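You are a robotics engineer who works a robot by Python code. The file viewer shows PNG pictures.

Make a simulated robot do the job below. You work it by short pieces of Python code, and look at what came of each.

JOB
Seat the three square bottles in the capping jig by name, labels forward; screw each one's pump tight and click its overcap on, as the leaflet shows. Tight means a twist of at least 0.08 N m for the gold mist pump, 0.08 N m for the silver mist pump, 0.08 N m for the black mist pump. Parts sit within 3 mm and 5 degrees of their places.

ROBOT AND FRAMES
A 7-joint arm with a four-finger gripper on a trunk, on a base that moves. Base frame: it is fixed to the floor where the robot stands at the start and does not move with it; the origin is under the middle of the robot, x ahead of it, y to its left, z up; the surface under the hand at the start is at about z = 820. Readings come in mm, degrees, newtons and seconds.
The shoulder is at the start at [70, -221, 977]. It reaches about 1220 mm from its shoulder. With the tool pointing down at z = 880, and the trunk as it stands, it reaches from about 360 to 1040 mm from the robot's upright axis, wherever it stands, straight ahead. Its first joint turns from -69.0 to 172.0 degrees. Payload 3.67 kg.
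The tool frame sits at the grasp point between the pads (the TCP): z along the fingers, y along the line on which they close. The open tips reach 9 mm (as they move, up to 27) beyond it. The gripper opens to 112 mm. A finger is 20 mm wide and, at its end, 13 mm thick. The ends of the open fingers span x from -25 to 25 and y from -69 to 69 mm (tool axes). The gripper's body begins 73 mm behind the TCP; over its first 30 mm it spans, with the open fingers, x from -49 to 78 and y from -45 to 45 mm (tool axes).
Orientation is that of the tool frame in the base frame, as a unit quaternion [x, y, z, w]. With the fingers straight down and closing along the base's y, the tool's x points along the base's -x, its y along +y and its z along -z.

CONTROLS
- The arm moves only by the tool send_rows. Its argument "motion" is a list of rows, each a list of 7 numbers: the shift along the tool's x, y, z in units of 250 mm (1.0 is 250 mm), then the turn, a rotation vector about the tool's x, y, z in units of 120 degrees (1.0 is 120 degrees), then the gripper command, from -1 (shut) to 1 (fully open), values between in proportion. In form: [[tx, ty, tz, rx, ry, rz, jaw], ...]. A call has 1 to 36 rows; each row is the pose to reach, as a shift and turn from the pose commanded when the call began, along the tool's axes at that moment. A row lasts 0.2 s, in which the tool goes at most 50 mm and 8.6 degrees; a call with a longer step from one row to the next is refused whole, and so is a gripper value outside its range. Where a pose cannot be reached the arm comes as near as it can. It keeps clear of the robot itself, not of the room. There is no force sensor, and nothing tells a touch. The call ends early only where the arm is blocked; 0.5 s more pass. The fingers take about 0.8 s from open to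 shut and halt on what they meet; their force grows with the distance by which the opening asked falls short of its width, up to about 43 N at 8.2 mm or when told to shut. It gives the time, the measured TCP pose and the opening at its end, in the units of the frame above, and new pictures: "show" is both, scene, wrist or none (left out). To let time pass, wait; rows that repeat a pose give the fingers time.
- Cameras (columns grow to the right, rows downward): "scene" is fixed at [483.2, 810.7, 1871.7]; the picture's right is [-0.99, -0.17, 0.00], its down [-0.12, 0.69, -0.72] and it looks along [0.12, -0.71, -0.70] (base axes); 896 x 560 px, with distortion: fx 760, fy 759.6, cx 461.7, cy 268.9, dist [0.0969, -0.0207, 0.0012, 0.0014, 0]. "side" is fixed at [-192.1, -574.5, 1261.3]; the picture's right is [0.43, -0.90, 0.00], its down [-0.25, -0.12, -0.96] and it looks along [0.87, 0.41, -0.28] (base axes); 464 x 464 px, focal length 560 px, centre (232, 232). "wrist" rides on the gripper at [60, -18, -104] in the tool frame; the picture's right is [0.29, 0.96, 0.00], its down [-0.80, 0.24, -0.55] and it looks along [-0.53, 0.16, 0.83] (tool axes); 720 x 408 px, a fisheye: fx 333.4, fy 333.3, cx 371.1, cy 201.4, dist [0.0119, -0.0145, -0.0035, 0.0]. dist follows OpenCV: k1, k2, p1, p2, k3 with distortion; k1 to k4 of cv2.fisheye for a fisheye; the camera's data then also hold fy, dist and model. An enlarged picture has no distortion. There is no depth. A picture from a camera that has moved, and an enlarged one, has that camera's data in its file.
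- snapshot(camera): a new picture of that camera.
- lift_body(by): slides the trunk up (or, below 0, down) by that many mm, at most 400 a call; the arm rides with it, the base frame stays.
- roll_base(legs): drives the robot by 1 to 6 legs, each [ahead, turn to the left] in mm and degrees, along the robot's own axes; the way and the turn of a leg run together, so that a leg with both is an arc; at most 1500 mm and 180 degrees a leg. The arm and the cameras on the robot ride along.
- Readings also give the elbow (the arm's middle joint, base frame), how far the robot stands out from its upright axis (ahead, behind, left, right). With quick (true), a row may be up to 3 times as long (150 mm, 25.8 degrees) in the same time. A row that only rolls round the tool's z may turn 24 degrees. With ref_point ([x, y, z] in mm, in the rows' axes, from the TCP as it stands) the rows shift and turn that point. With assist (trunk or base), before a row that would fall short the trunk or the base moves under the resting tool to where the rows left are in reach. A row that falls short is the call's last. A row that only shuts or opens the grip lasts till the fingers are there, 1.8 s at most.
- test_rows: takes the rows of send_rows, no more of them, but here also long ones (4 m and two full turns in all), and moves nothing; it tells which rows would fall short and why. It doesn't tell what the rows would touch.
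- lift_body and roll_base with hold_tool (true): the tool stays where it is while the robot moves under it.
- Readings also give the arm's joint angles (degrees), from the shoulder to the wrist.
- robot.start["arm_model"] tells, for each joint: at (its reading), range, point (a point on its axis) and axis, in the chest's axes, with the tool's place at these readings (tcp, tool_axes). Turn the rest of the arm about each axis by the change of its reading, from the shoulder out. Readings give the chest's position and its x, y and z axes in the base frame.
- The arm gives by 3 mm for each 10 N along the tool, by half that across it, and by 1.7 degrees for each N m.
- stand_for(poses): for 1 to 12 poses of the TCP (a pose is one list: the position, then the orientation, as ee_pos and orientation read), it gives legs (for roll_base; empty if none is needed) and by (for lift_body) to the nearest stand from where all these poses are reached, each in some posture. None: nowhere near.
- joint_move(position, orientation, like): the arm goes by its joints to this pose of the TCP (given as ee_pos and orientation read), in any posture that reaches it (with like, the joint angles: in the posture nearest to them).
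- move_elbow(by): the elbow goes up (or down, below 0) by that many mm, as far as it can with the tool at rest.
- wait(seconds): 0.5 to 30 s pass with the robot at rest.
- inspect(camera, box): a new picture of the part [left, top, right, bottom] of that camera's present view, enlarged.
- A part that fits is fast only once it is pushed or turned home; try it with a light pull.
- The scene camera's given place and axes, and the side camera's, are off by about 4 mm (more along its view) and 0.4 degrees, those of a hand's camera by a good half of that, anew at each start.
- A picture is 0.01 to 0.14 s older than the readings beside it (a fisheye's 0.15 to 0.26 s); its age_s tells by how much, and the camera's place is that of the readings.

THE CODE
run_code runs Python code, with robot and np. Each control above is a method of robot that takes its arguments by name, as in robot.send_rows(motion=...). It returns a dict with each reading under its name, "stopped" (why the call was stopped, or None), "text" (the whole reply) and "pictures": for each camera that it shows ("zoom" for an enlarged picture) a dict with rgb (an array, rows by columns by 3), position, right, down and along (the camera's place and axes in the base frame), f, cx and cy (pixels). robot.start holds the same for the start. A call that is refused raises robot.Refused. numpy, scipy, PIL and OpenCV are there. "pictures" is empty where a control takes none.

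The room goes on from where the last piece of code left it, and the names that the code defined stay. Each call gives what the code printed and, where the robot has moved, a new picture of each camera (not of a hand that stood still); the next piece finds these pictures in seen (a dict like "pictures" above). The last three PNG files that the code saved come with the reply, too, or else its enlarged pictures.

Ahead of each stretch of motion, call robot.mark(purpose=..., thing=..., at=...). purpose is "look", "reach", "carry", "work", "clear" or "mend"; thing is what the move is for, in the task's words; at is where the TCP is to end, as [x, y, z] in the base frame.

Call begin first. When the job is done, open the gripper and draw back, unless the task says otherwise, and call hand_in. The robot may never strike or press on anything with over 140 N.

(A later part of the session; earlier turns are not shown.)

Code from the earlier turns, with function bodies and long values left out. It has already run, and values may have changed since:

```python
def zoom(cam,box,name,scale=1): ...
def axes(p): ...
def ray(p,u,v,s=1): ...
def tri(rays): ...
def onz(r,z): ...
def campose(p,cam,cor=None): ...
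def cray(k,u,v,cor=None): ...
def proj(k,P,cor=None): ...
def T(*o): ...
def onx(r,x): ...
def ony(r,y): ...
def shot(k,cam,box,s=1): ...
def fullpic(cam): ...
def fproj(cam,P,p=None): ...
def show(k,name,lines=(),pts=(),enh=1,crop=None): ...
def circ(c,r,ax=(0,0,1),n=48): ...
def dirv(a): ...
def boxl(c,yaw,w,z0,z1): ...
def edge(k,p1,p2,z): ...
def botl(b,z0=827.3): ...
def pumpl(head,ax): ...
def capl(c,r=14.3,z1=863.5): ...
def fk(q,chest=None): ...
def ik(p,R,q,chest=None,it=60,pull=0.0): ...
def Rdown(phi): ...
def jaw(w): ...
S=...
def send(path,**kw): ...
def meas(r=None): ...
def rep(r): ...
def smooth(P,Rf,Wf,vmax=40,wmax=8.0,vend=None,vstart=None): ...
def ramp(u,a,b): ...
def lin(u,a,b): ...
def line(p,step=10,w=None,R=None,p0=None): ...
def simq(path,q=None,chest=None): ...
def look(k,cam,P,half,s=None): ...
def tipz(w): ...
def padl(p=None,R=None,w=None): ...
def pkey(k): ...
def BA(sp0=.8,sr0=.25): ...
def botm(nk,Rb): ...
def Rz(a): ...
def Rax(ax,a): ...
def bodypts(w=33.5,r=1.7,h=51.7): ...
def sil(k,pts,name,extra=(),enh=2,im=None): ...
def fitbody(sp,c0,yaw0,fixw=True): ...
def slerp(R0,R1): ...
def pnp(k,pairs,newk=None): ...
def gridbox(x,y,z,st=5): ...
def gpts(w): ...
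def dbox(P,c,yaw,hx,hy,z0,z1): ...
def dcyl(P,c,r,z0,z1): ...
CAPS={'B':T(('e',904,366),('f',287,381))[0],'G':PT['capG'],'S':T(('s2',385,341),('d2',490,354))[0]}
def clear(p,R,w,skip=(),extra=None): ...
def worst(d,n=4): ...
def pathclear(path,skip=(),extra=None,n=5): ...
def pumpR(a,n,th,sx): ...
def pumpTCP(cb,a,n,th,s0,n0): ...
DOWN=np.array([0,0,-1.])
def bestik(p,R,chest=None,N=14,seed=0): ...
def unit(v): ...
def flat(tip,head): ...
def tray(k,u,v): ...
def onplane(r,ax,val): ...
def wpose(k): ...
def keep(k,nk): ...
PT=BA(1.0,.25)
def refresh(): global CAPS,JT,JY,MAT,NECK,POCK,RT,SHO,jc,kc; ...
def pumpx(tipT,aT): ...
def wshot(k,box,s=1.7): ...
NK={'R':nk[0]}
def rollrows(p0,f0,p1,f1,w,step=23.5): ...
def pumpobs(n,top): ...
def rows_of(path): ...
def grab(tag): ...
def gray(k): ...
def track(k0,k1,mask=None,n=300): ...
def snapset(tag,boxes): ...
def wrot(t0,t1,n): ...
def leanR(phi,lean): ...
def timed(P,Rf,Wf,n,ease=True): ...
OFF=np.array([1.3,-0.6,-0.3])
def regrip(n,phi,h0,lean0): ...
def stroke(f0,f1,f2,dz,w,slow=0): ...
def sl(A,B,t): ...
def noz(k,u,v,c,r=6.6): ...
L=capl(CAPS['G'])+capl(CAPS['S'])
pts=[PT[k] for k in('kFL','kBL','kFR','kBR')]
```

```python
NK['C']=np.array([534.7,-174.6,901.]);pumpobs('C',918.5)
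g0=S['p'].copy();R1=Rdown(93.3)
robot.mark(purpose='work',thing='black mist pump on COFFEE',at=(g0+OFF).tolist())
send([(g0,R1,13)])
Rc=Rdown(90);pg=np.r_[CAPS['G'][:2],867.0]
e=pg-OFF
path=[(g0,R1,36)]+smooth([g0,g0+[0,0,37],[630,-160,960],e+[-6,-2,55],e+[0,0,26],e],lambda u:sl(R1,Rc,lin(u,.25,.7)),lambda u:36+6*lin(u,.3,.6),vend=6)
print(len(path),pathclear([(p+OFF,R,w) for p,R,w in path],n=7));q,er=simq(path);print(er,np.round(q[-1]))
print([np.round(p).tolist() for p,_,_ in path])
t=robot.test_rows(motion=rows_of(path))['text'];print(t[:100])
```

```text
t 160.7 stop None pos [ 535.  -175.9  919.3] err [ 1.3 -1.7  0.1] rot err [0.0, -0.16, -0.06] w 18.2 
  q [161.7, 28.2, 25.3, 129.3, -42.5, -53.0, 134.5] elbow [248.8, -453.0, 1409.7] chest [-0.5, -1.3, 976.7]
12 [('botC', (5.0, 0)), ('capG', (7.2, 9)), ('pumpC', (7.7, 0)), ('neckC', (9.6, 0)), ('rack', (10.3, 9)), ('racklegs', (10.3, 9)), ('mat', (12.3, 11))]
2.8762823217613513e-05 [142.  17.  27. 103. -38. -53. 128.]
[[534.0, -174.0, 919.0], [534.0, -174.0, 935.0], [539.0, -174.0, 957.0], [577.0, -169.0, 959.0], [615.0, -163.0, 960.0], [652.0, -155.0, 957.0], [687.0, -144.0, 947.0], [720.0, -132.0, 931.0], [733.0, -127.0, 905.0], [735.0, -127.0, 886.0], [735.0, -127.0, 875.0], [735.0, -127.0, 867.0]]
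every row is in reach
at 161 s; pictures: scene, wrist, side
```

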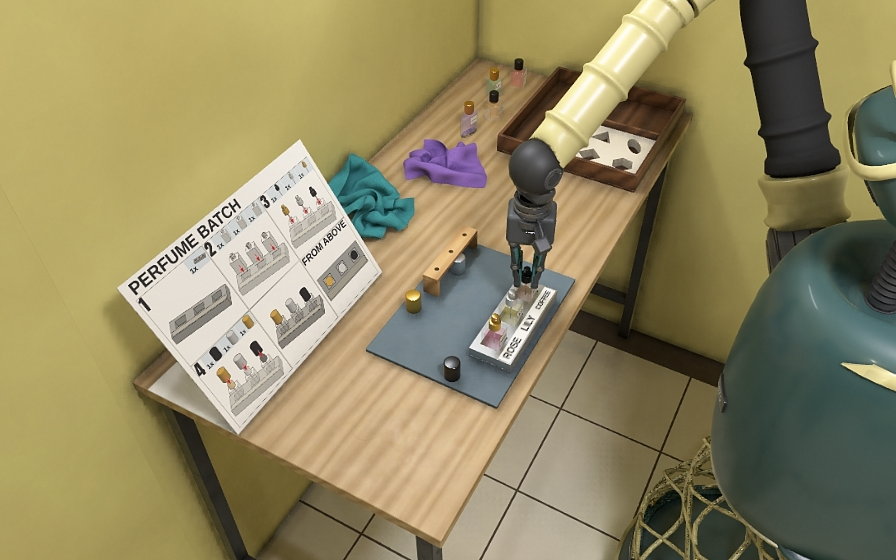

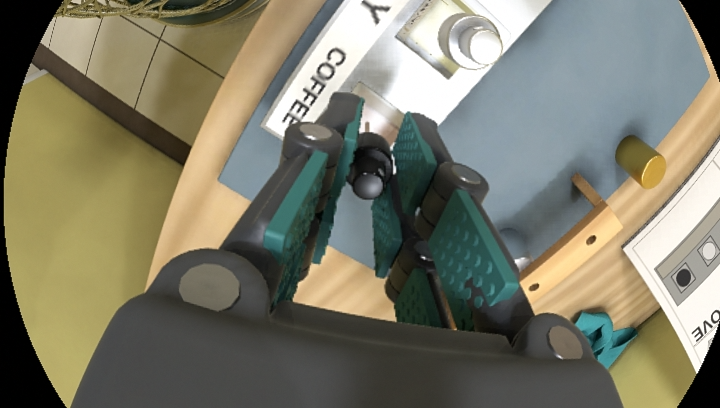

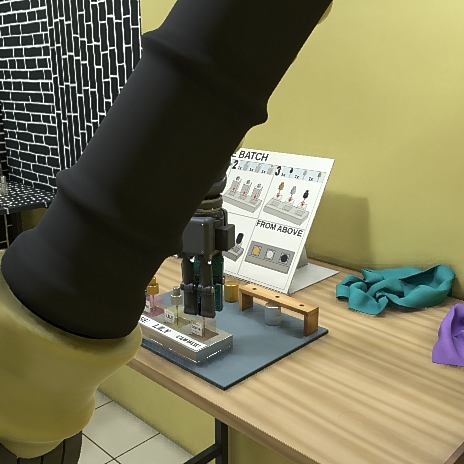

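```python
path=[(g0,R1,36)]+smooth([g0,g0+[0,0,30],g0+[14,2,47],[640,-158,962],e+[-8,-2,58],e+[0,0,28],e],lambda u:sl(R1,Rc,lin(u,.25,.7)),lambda u:36+6*lin(u,.3,.6),vend=6,vmax=36)
print(len(path),pathclear([(p+OFF,R,w) for p,R,w in path],n=7));print([np.round(p).tolist() for p,_,_ in path])
robot.mark(purpose='reach',thing='gold overcap',at=pg.tolist())
send(path)
look('s1','scene',pg+[0,0,-15],50);look('d1','side',pg+[0,0,-15],50)
wshot('w1',[200,10,560,370],1.3)
L=capl(CAPS['G'])+padl(S['p']+OFF,S['R'],S['last']['grip_width'])
show('s1','a.png',lines=L);show('d1','b.png',lines=L);show('w1','c.png',lines=L)
```

```text
13 [('botC', (5.0, 0)), ('capG', (7.2, 10)), ('pumpC', (7.7, 0)), ('neckC', (9.6, 0)), ('rack', (10.3, 9)), ('racklegs', (10.3, 9)), ('mat', (12.3, 12))]
[[534.0, -174.0, 919.0], [534.0, -174.0, 934.0], [537.0, -174.0, 959.0], [568.0, -170.0, 966.0], [601.0, -165.0, 964.0], [634.0, -159.0, 962.0], [666.0, -151.0, 957.0], [696.0, -140.0, 945.0], [723.0, -130.0, 929.0], [734.0, -127.0, 903.0], [735.0, -127.0, 886.0], [735.0, -127.0, 874.0], [735.0, -127.0, 867.0]]
t 164.0 stop None pos [ 735.9 -126.1  867.7] err [1.3 0.7 0.4] rot err [0.16, -0.32, -0.16] w 41.3 
  q [141.1, 18.5, 29.3, 103.0, -40.0, -54.1, 130.1] elbow [409.3, -372.0, 1347.4] chest [-0.9, -0.3, 977.6]
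at 164 s; pictures: scene, wrist, side, a.png, b.png, c.png
```

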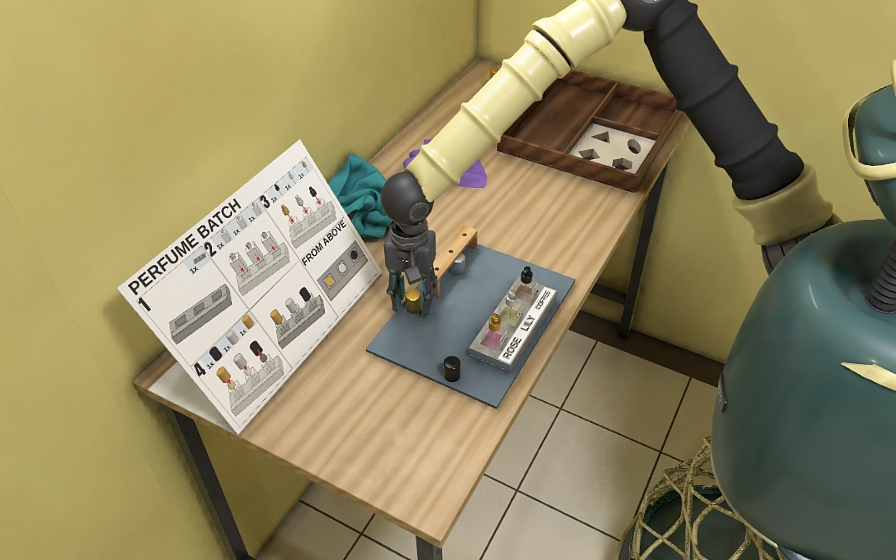

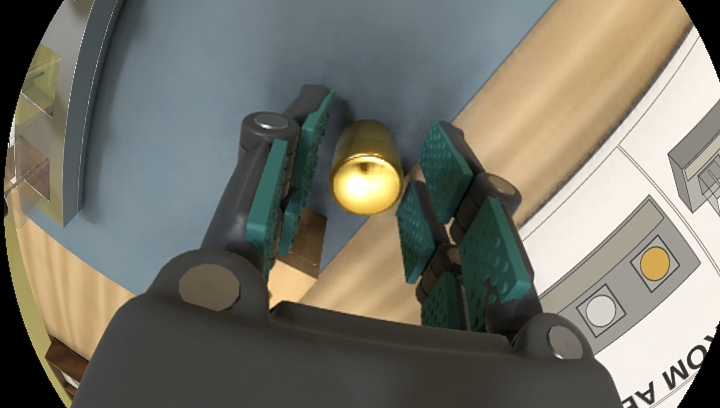

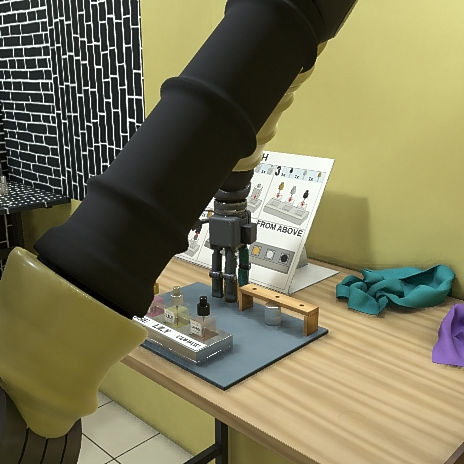

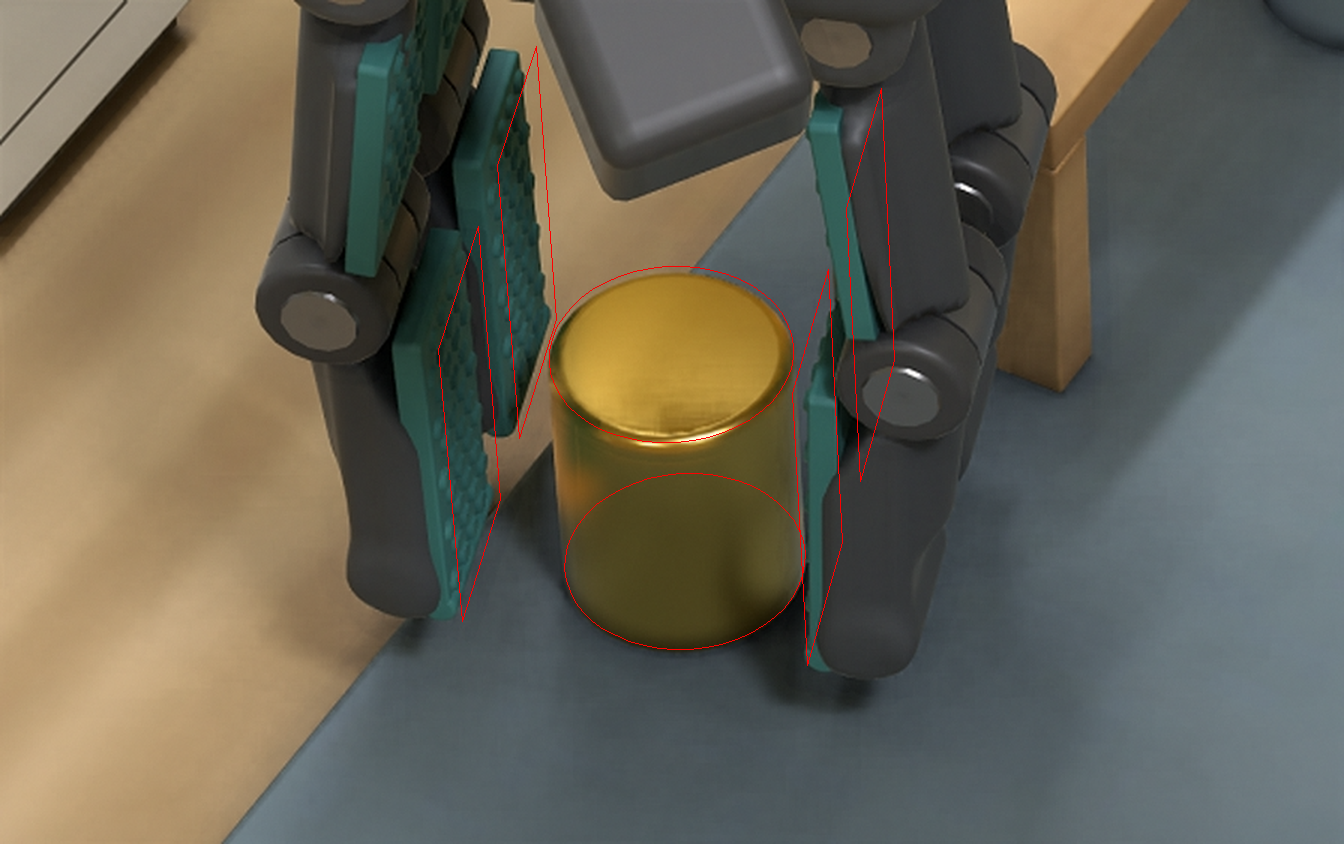

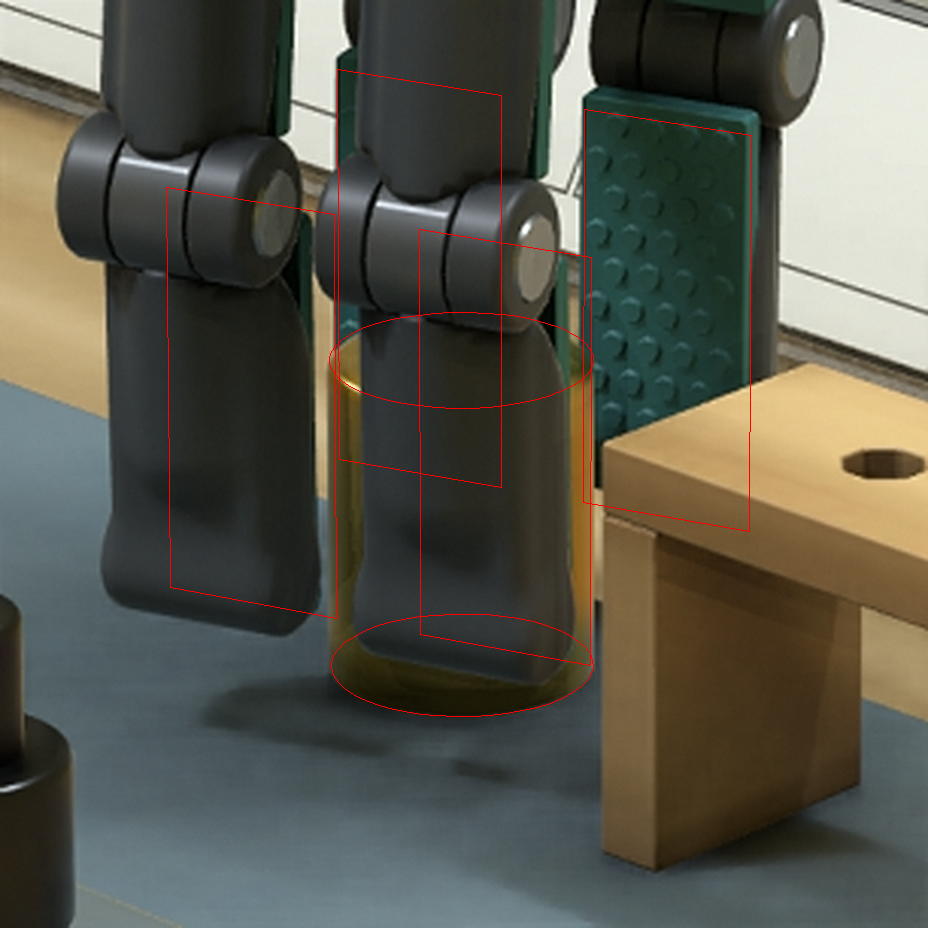

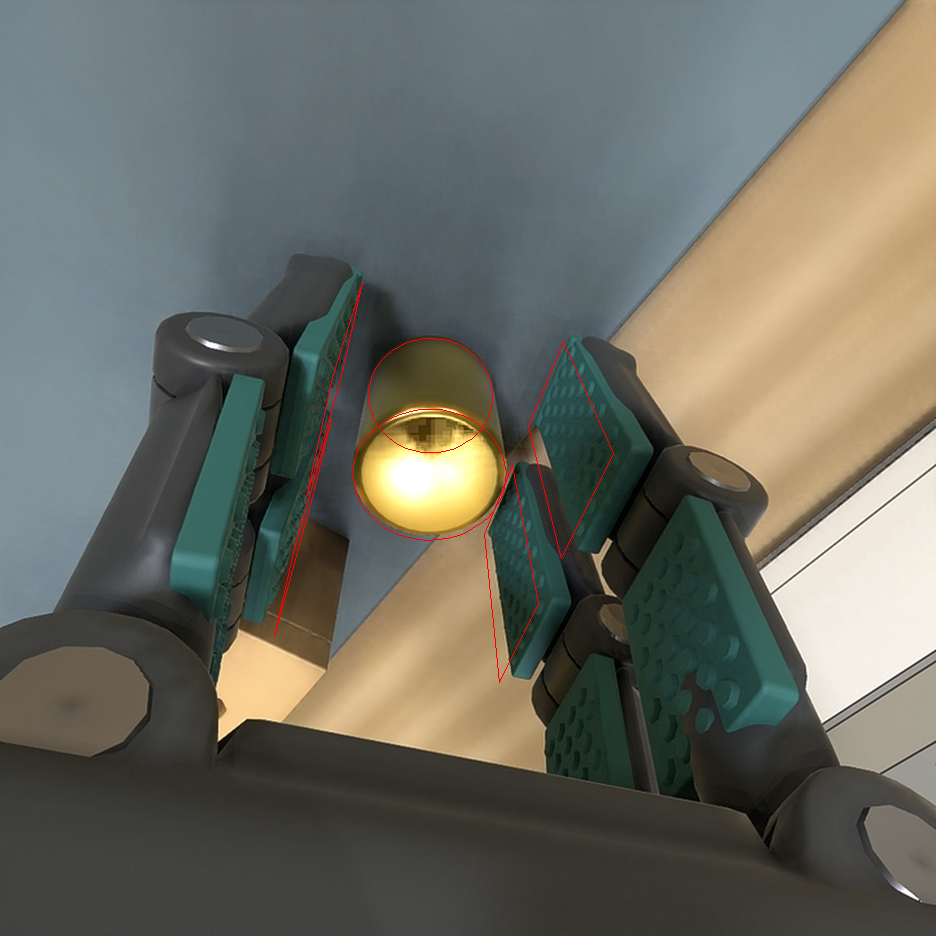

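```python
look('s2','scene',np.array([555,-113,895]),75)
L=pumpl(NK['R']+[0,0,17.5],DOWN)+pumpl(NK['L']+[0,0,17.5],DOWN)+pumpl(NK['C']+[0,0,17.5],DOWN)
show('s2','a.png',lines=L)
look('d2','side',np.array([555,-113,890]),85);show('d2','b.png',lines=L)
robot.mark(purpose='reach',thing='gold overcap',at=pg.tolist())
send([(S['p'],S['R'],20)])
wshot('w1',[200,10,560,370],1.3);show('w1','c.png',lines=capl(CAPS['G']))
```

```text
t 165.0 stop None pos [ 735.4 -125.9  867.5] err [0.8 0.9 0.2] rot err [0.32, -0.32, -0.16] w 27.4 
  q [141.2, 18.6, 29.2, 103.1, -40.0, -54.0, 130.1] elbow [408.1, -371.8, 1350.6] chest [-1.0, -0.2, 977.6]
at 165 s; pictures: scene, wrist, side, a.png, b.png, c.png
```

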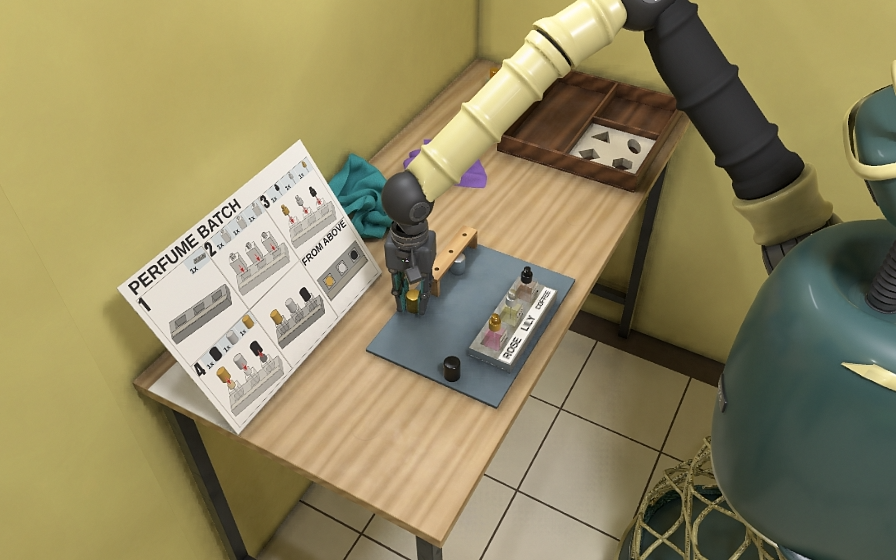

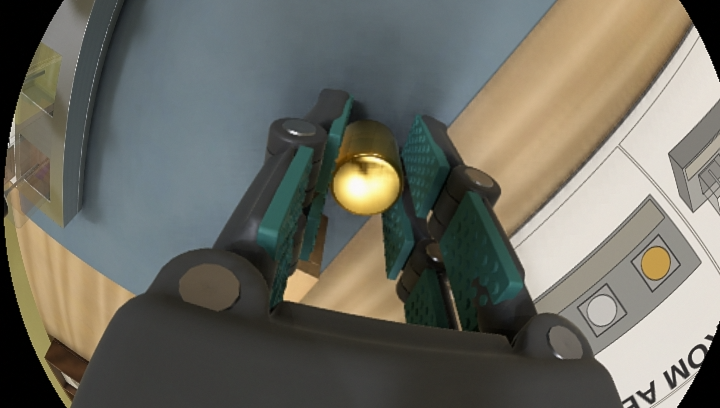

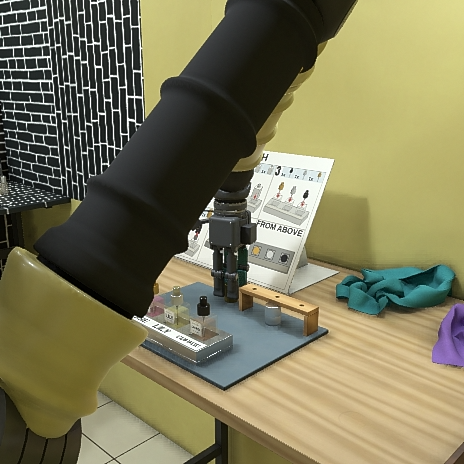

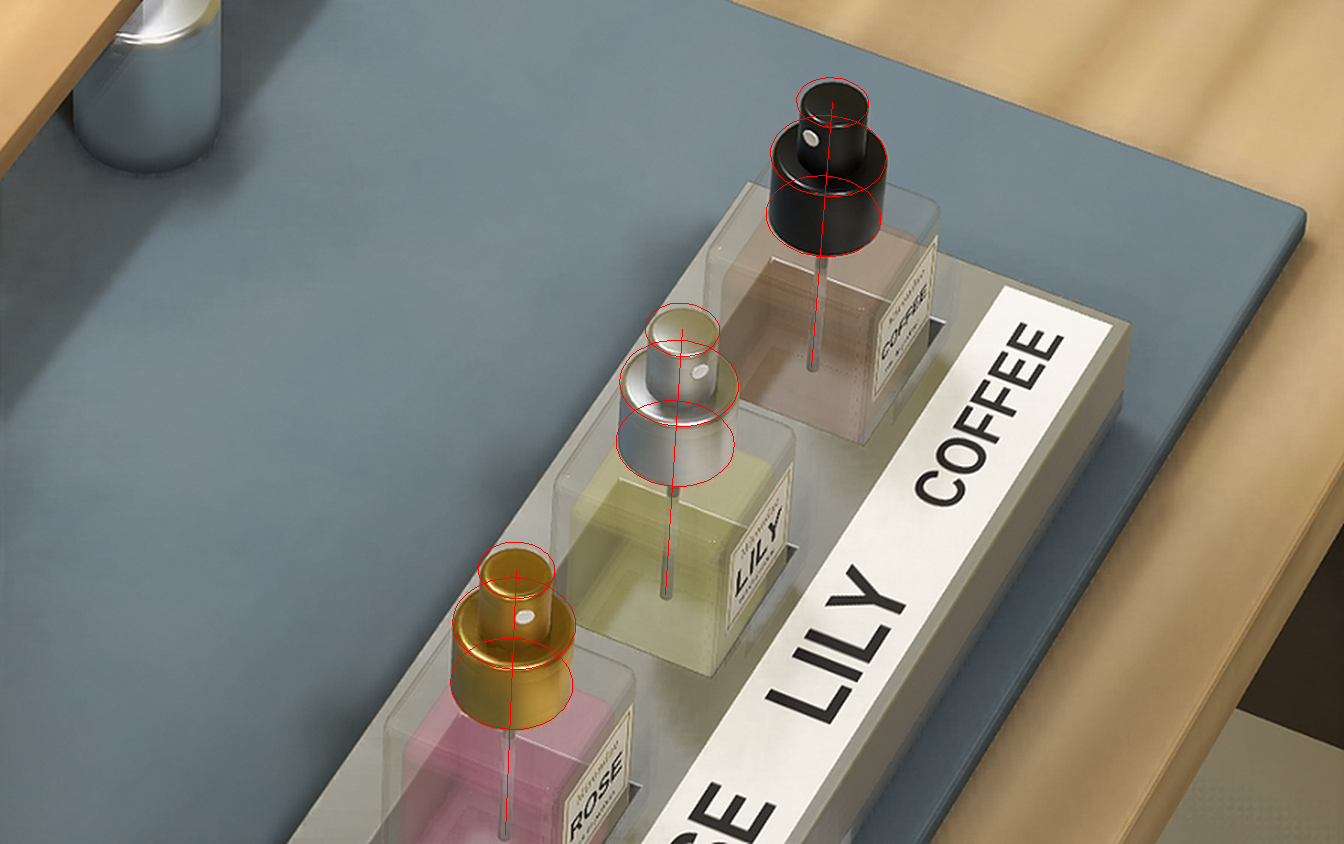

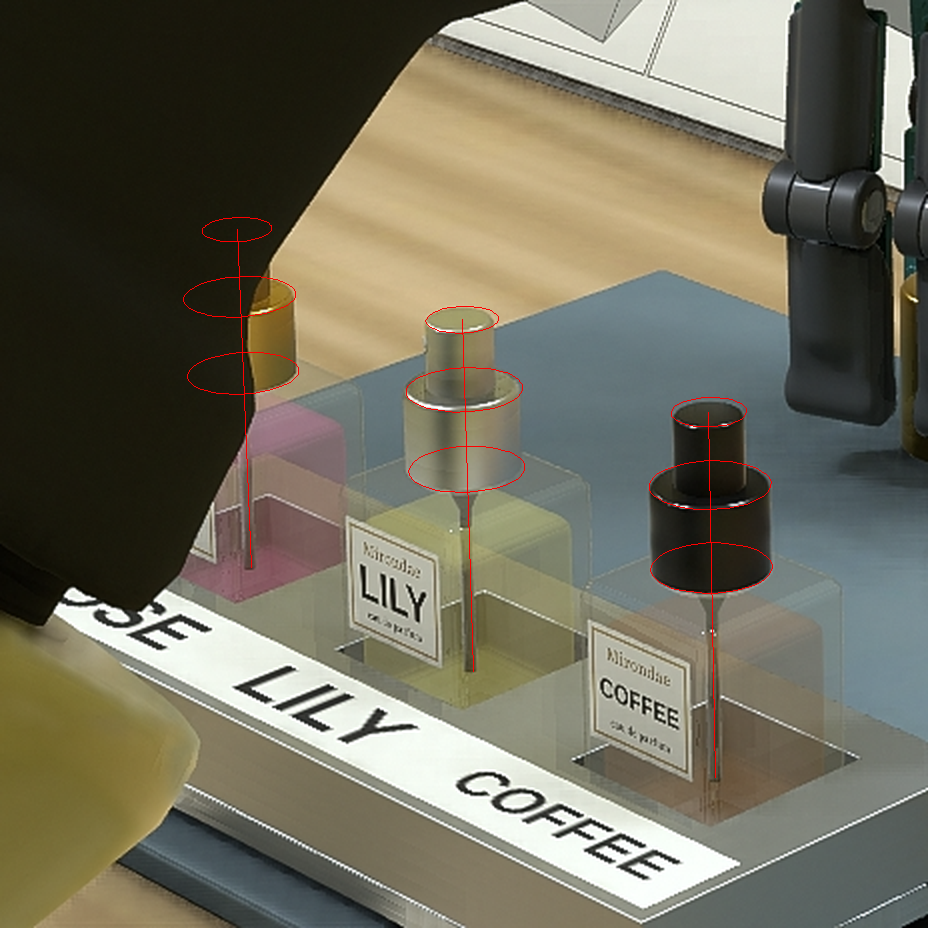

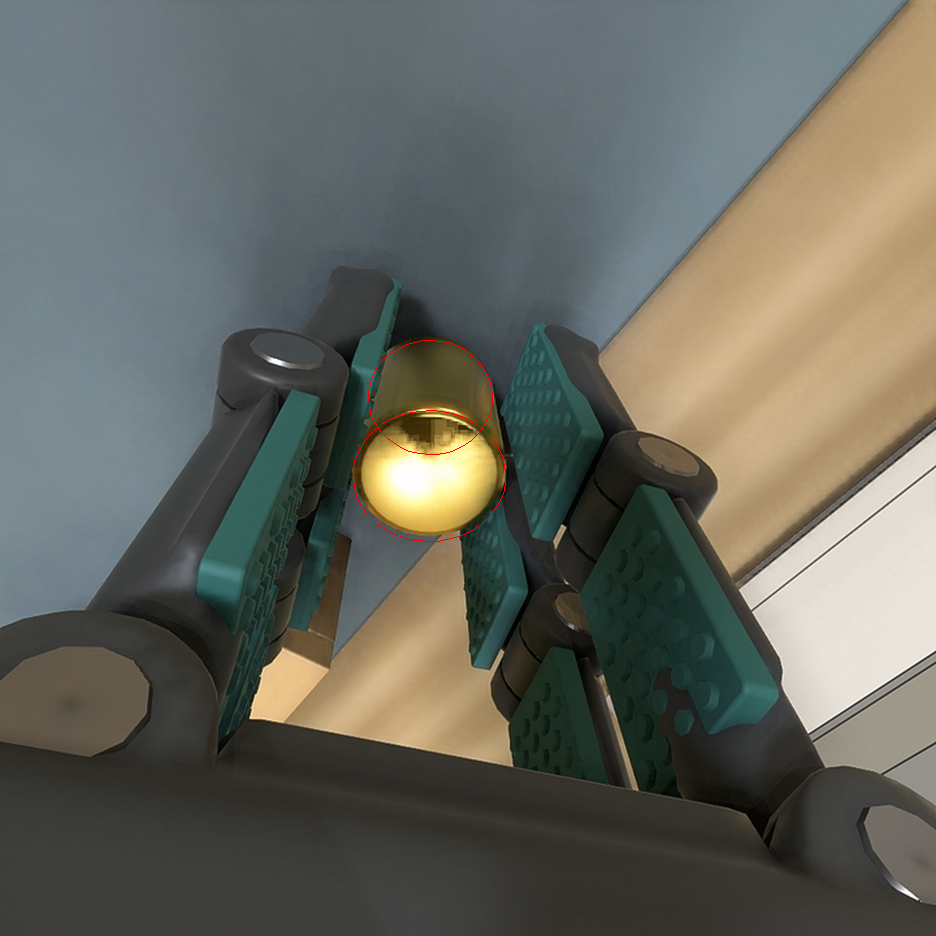

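```python
NK['R']=np.array([575.2,-51.7,901.]);NK['L']=np.array([554.7,-113.2,900.8])
def capx(d=39.3): return np.array([[0,0,d-14.3,14.3]]+[[13.3*np.cos(t),13.3*np.sin(t),d-1,1] for t in np.linspace(0,6.28,12)])
p0=S['p'].copy();e=np.r_[NK['R'][:2],908+39.3]-OFF
path=smooth([p0,p0+[-3,1,45],p0*.5+e*.5+[0,0,62],e+[8,-4,27],e+[0,0,14],e],lambda u:Rc,lambda u:20,vend=5,vmax=36)
print(len(path),pathclear([(p+OFF,R,27) for p,R,w in path],extra=capx(),n=7));print([np.round(p).tolist() for p,_,_ in path])
robot.mark(purpose='carry',thing='gold overcap to ROSE',at=(e+OFF).tolist())
send(path)
def capat(c,zb): return [circ([c[0],c[1],zb],14.3),circ([c[0],c[1],zb+35.5],14.3)]
def capshots(n,zb):
    look('s1','scene',NK[n]+[0,0,5],45);look('d1','side',NK[n]+[0,0,5],45)
    wshot('w1',[200,10,560,370],1.3)
    L=capat(NK[n],zb)+[circ(NK[n]+[0,0,-11.5],10.5)]
    show('s1','a.png',lines=L);show('d1','b.png',lines=L);show('w1','c.png',lines=L)
capshots('R',908)
```

```text
11 [('capG', (-19.9, 0)), ('pumpR', (-10.5, 10)), ('neckR', (6.8, 10)), ('rack', (12.7, 0)), ('racklegs', (12.7, 0)), ('mat', (14.6, 0)), ('botR', (21.0, 10))]
[[734.0, -127.0, 882.0], [732.0, -126.0, 908.0], [715.0, -118.0, 935.0], [690.0, -106.0, 954.0], [663.0, -93.0, 967.0], [633.0, -79.0, 972.0], [603.0, -65.0, 974.0], [581.0, -55.0, 975.0], [574.0, -51.0, 963.0], [574.0, -51.0, 954.0], [574.0, -51.0, 948.0]]
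t 167.8 stop None pos [575.1 -52.8 947.3] err [ 1.2 -1.7 -0.3] rot err [-0.24, 0.08, -0.24] w 27.4 
  q [156.1, 17.0, 35.6, 119.6, -34.0, -54.4, 140.8] elbow [300.3, -353.5, 1424.8] chest [1.0, -1.5, 977.1]
at 168 s; pictures: scene, wrist, side, a.png, b.png, c.png
```

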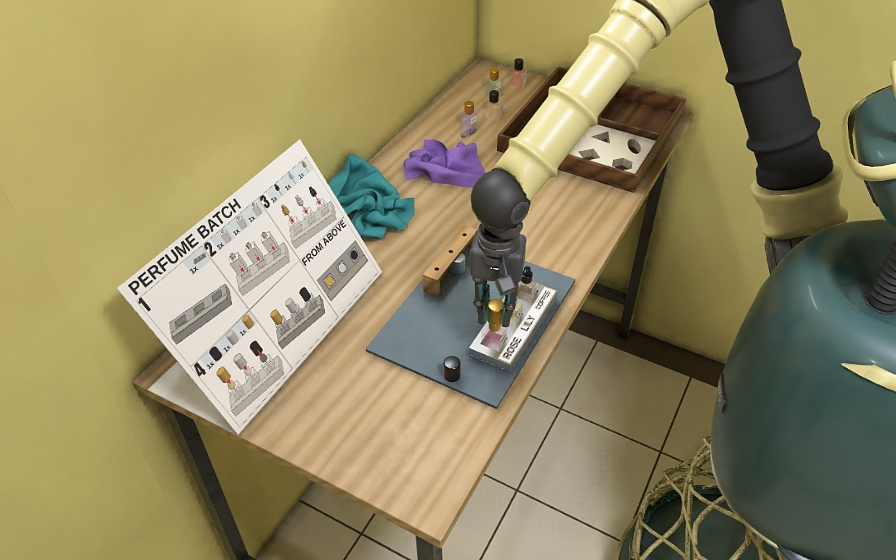

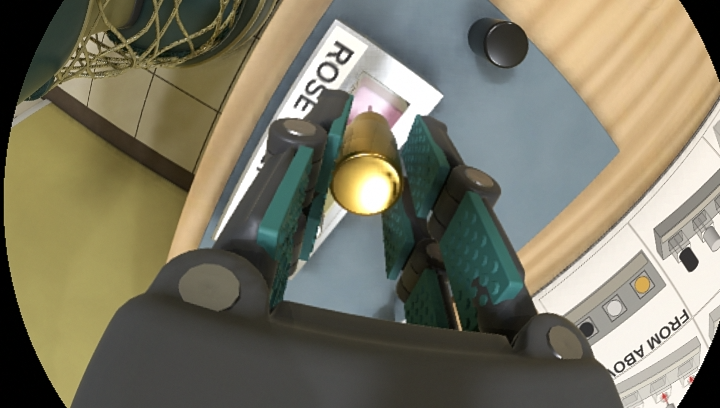

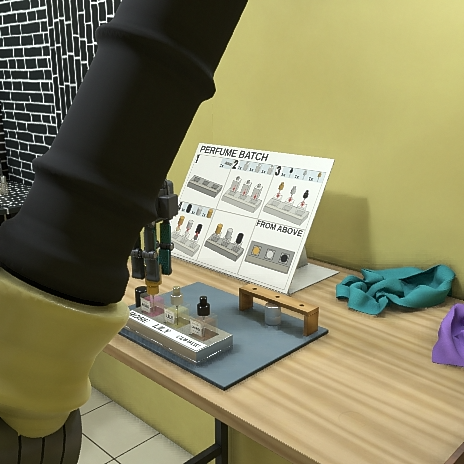

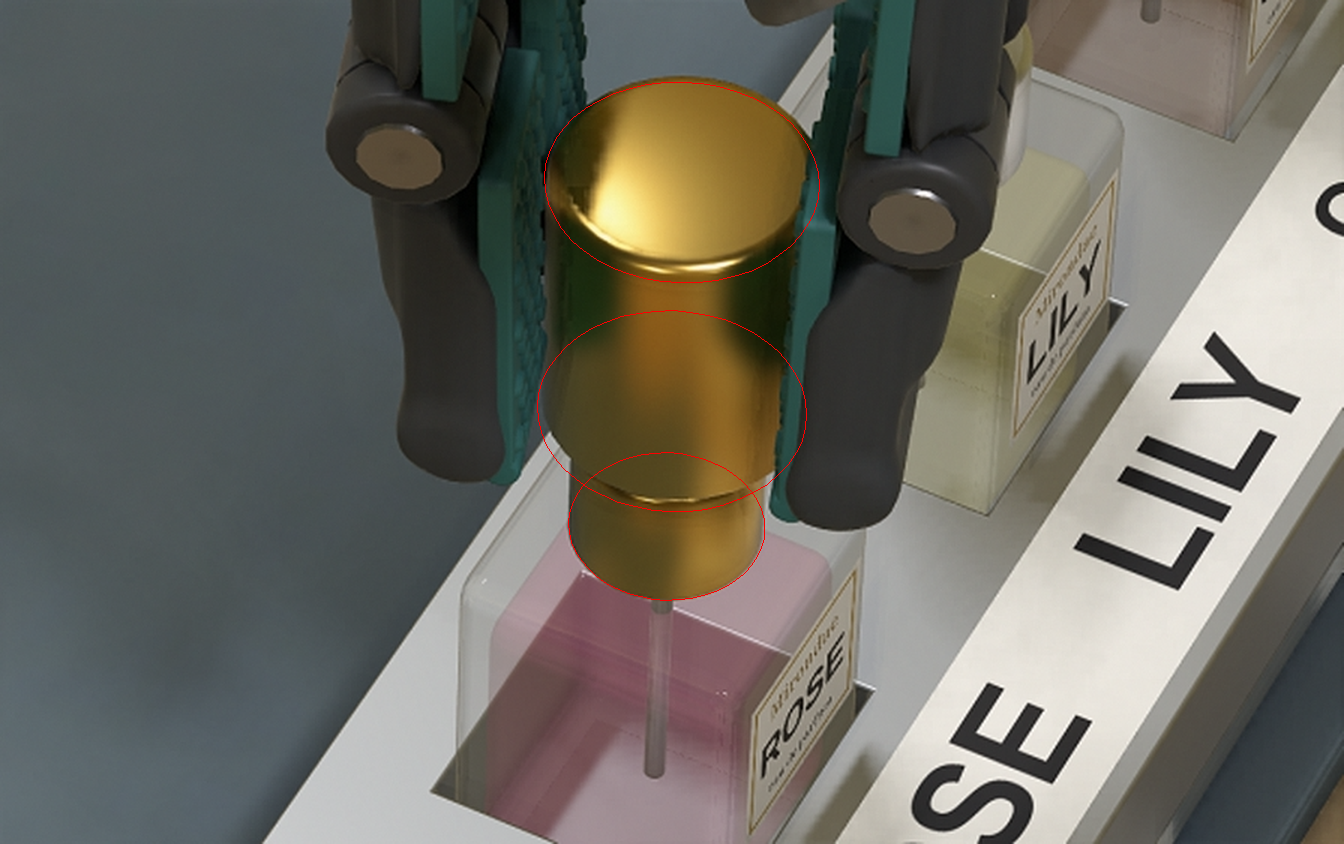

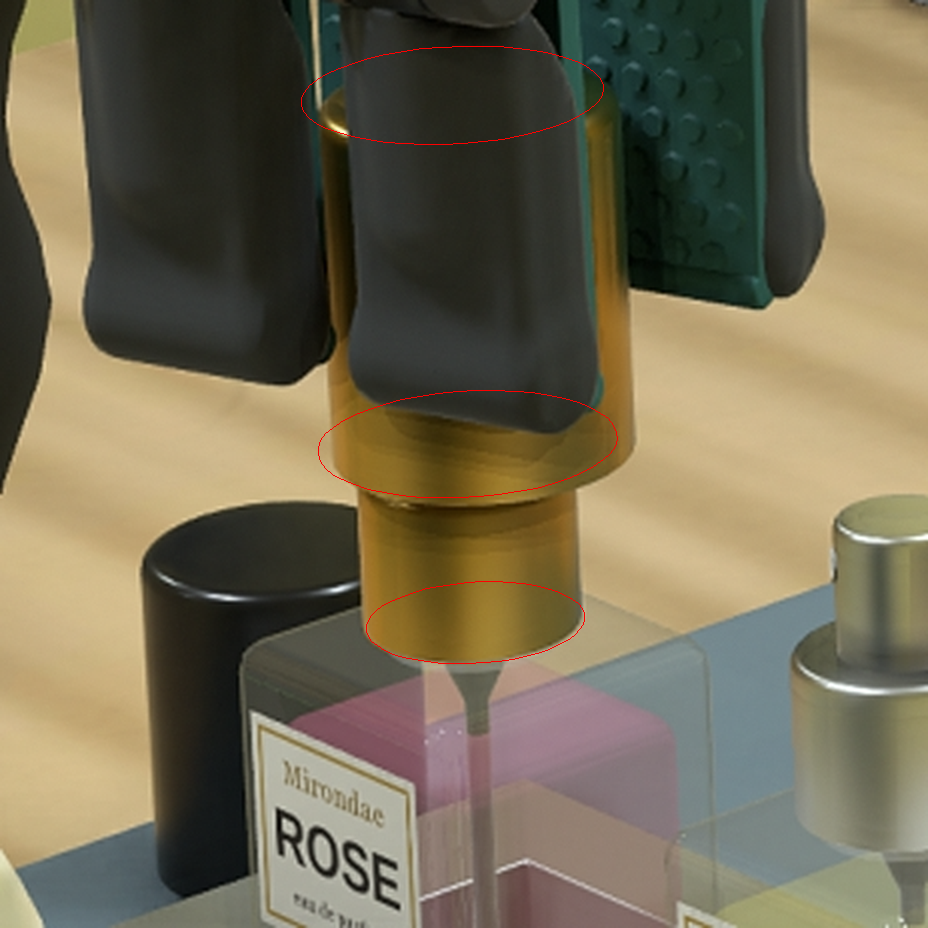

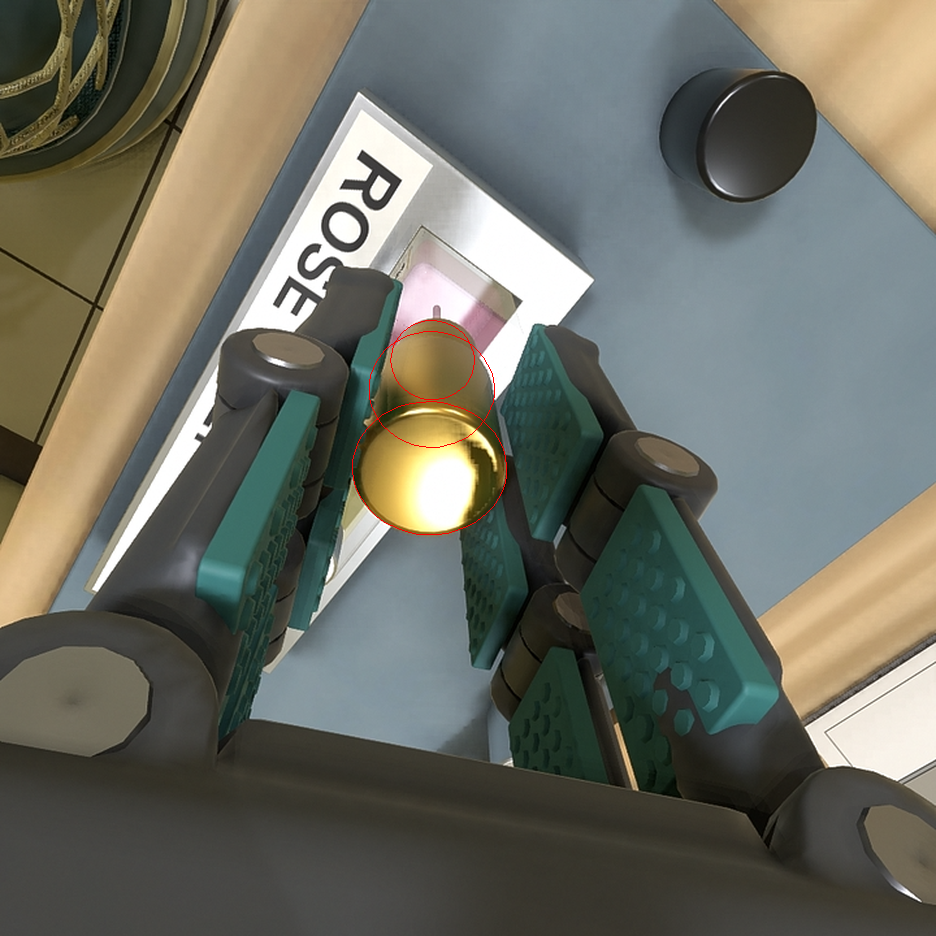

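```python
p0=S['p']+[-0.2,2.0,0]
robot.mark(purpose='carry',thing='gold overcap onto ROSE',at=(p0+OFF-[0,0,10]).tolist())
send([(p0,Rc,20),(p0-[0,0,2],Rc,20),(p0-[0,0,5],Rc,20),(p0-[0,0,10],Rc,20)])
capshots('R',898)
```

```text
t 169.1 stop None pos [575.4 -48.5 937.6] err [1.7 0.6 0. ] rot err [-0.24, 0.08, -0.24] w 27.4 
  q [155.6, 16.2, 35.2, 120.1, -34.2, -53.1, 141.1] elbow [305.0, -346.6, 1426.9] chest [0.8, -1.5, 977.0]
at 169 s; pictures: scene, wrist, side, a.png, b.png, c.png
```

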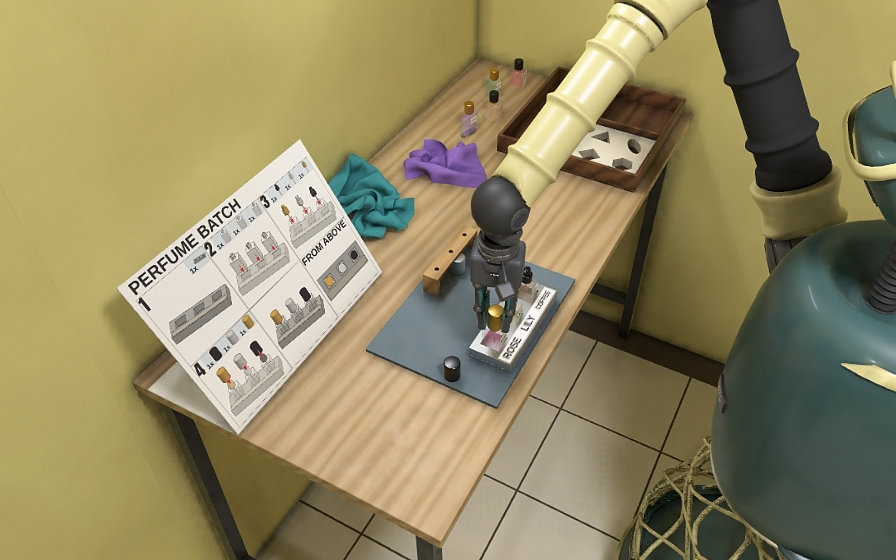

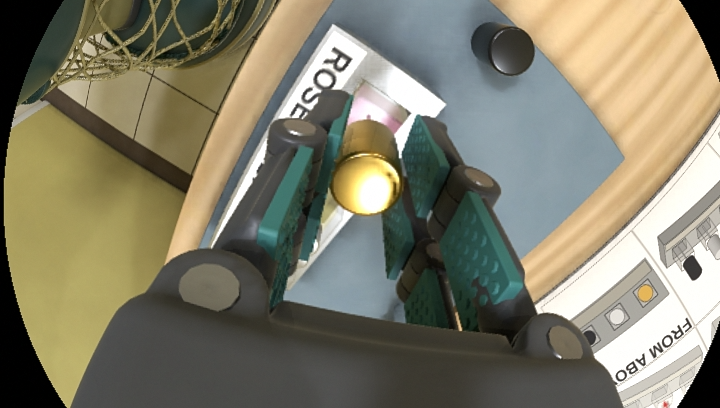

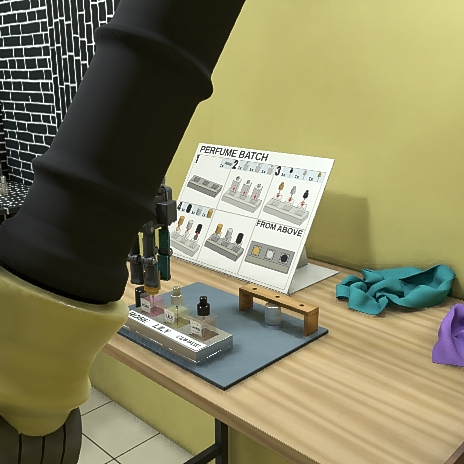

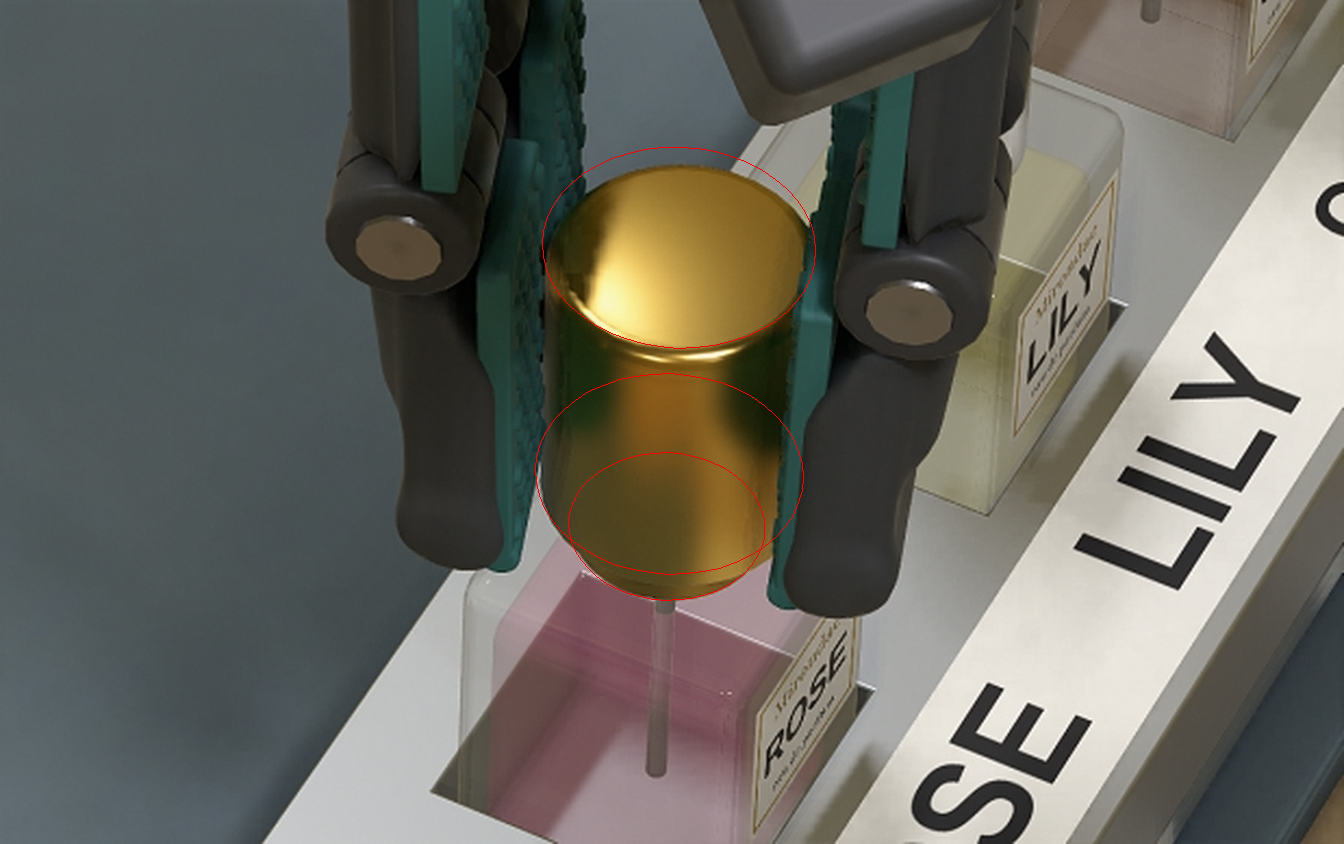

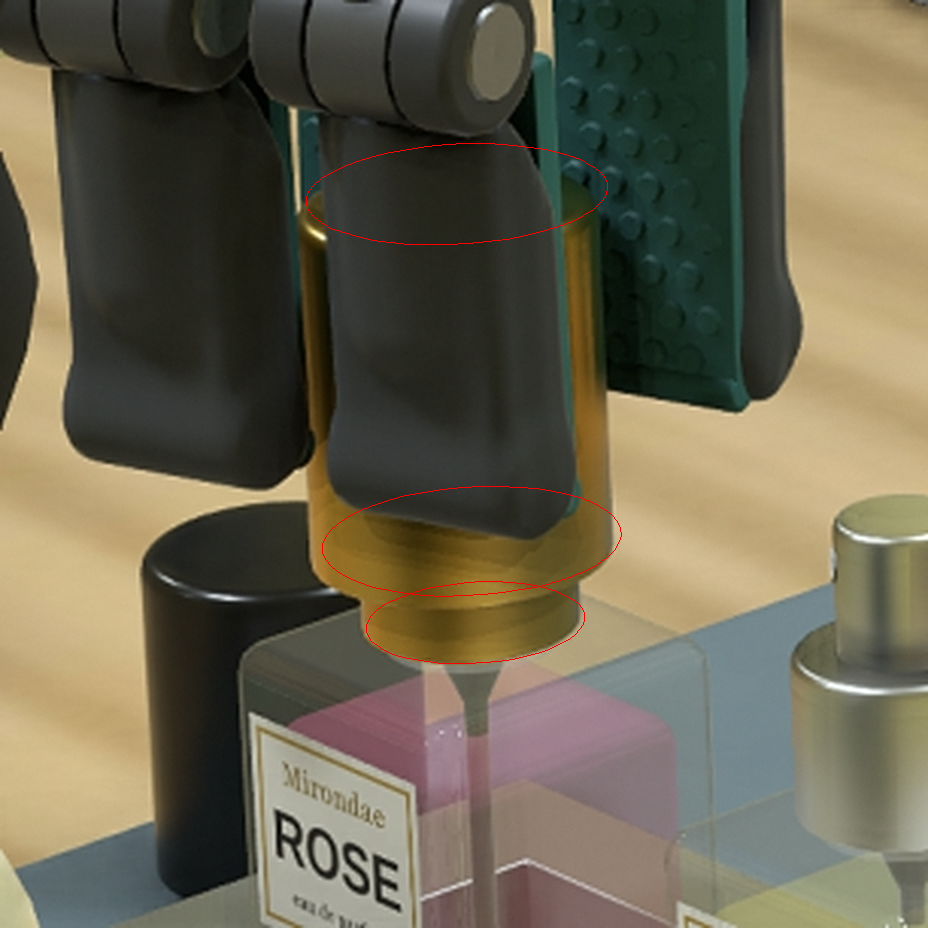

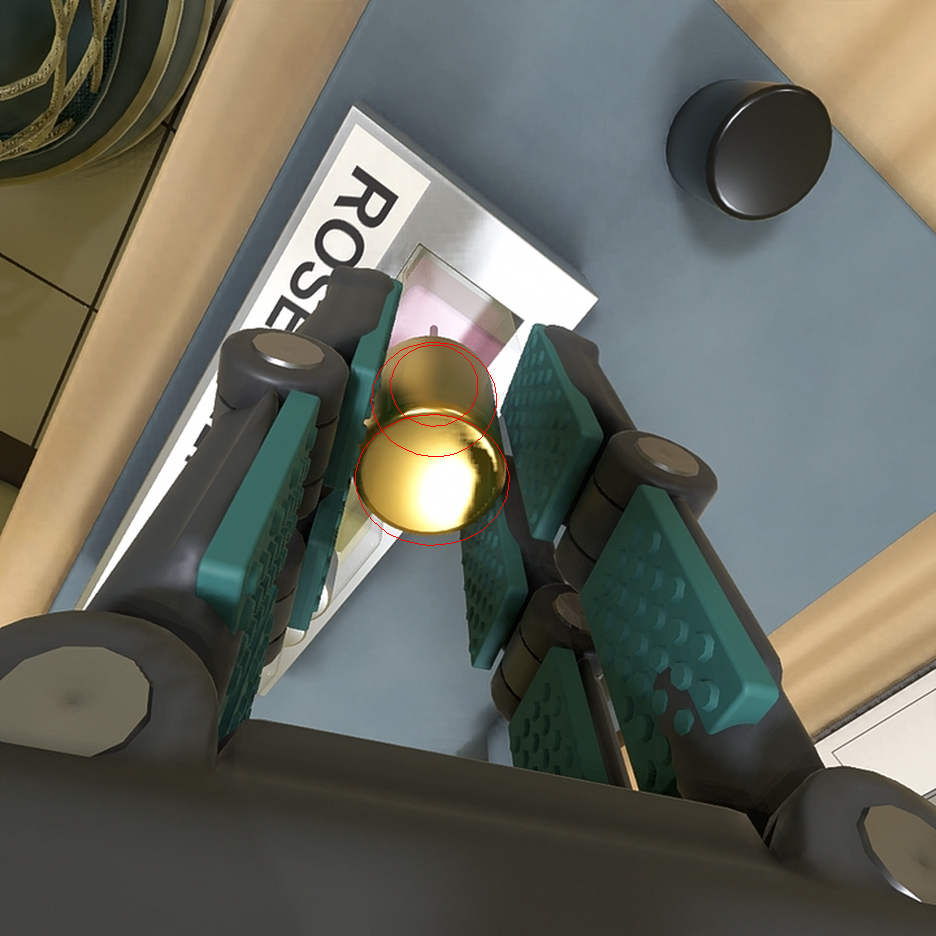

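```python
p0=S['p']+[0.1,-0.6,0]
robot.mark(purpose='work',thing='click the gold overcap onto ROSE',at=(p0+OFF-[0,0,9]).tolist())
send([(p0-[0,0,d],Rc,18.5) for d in (3,6,9,12,15)])
capshots('R',888)
```

```text
t 170.2 stop None pos [574.7 -51.  926.8] err [ 0.9 -1.3  4.2] rot err [-0.16, -0.16, -0.16] w 27.4 
  q [155.1, 15.7, 34.6, 120.4, -34.5, -51.7, 141.1] elbow [311.0, -343.4, 1422.8] chest [-0.4, -0.9, 977.4]
at 170 s; pictures: scene, wrist, side, a.png, b.png, c.png
```

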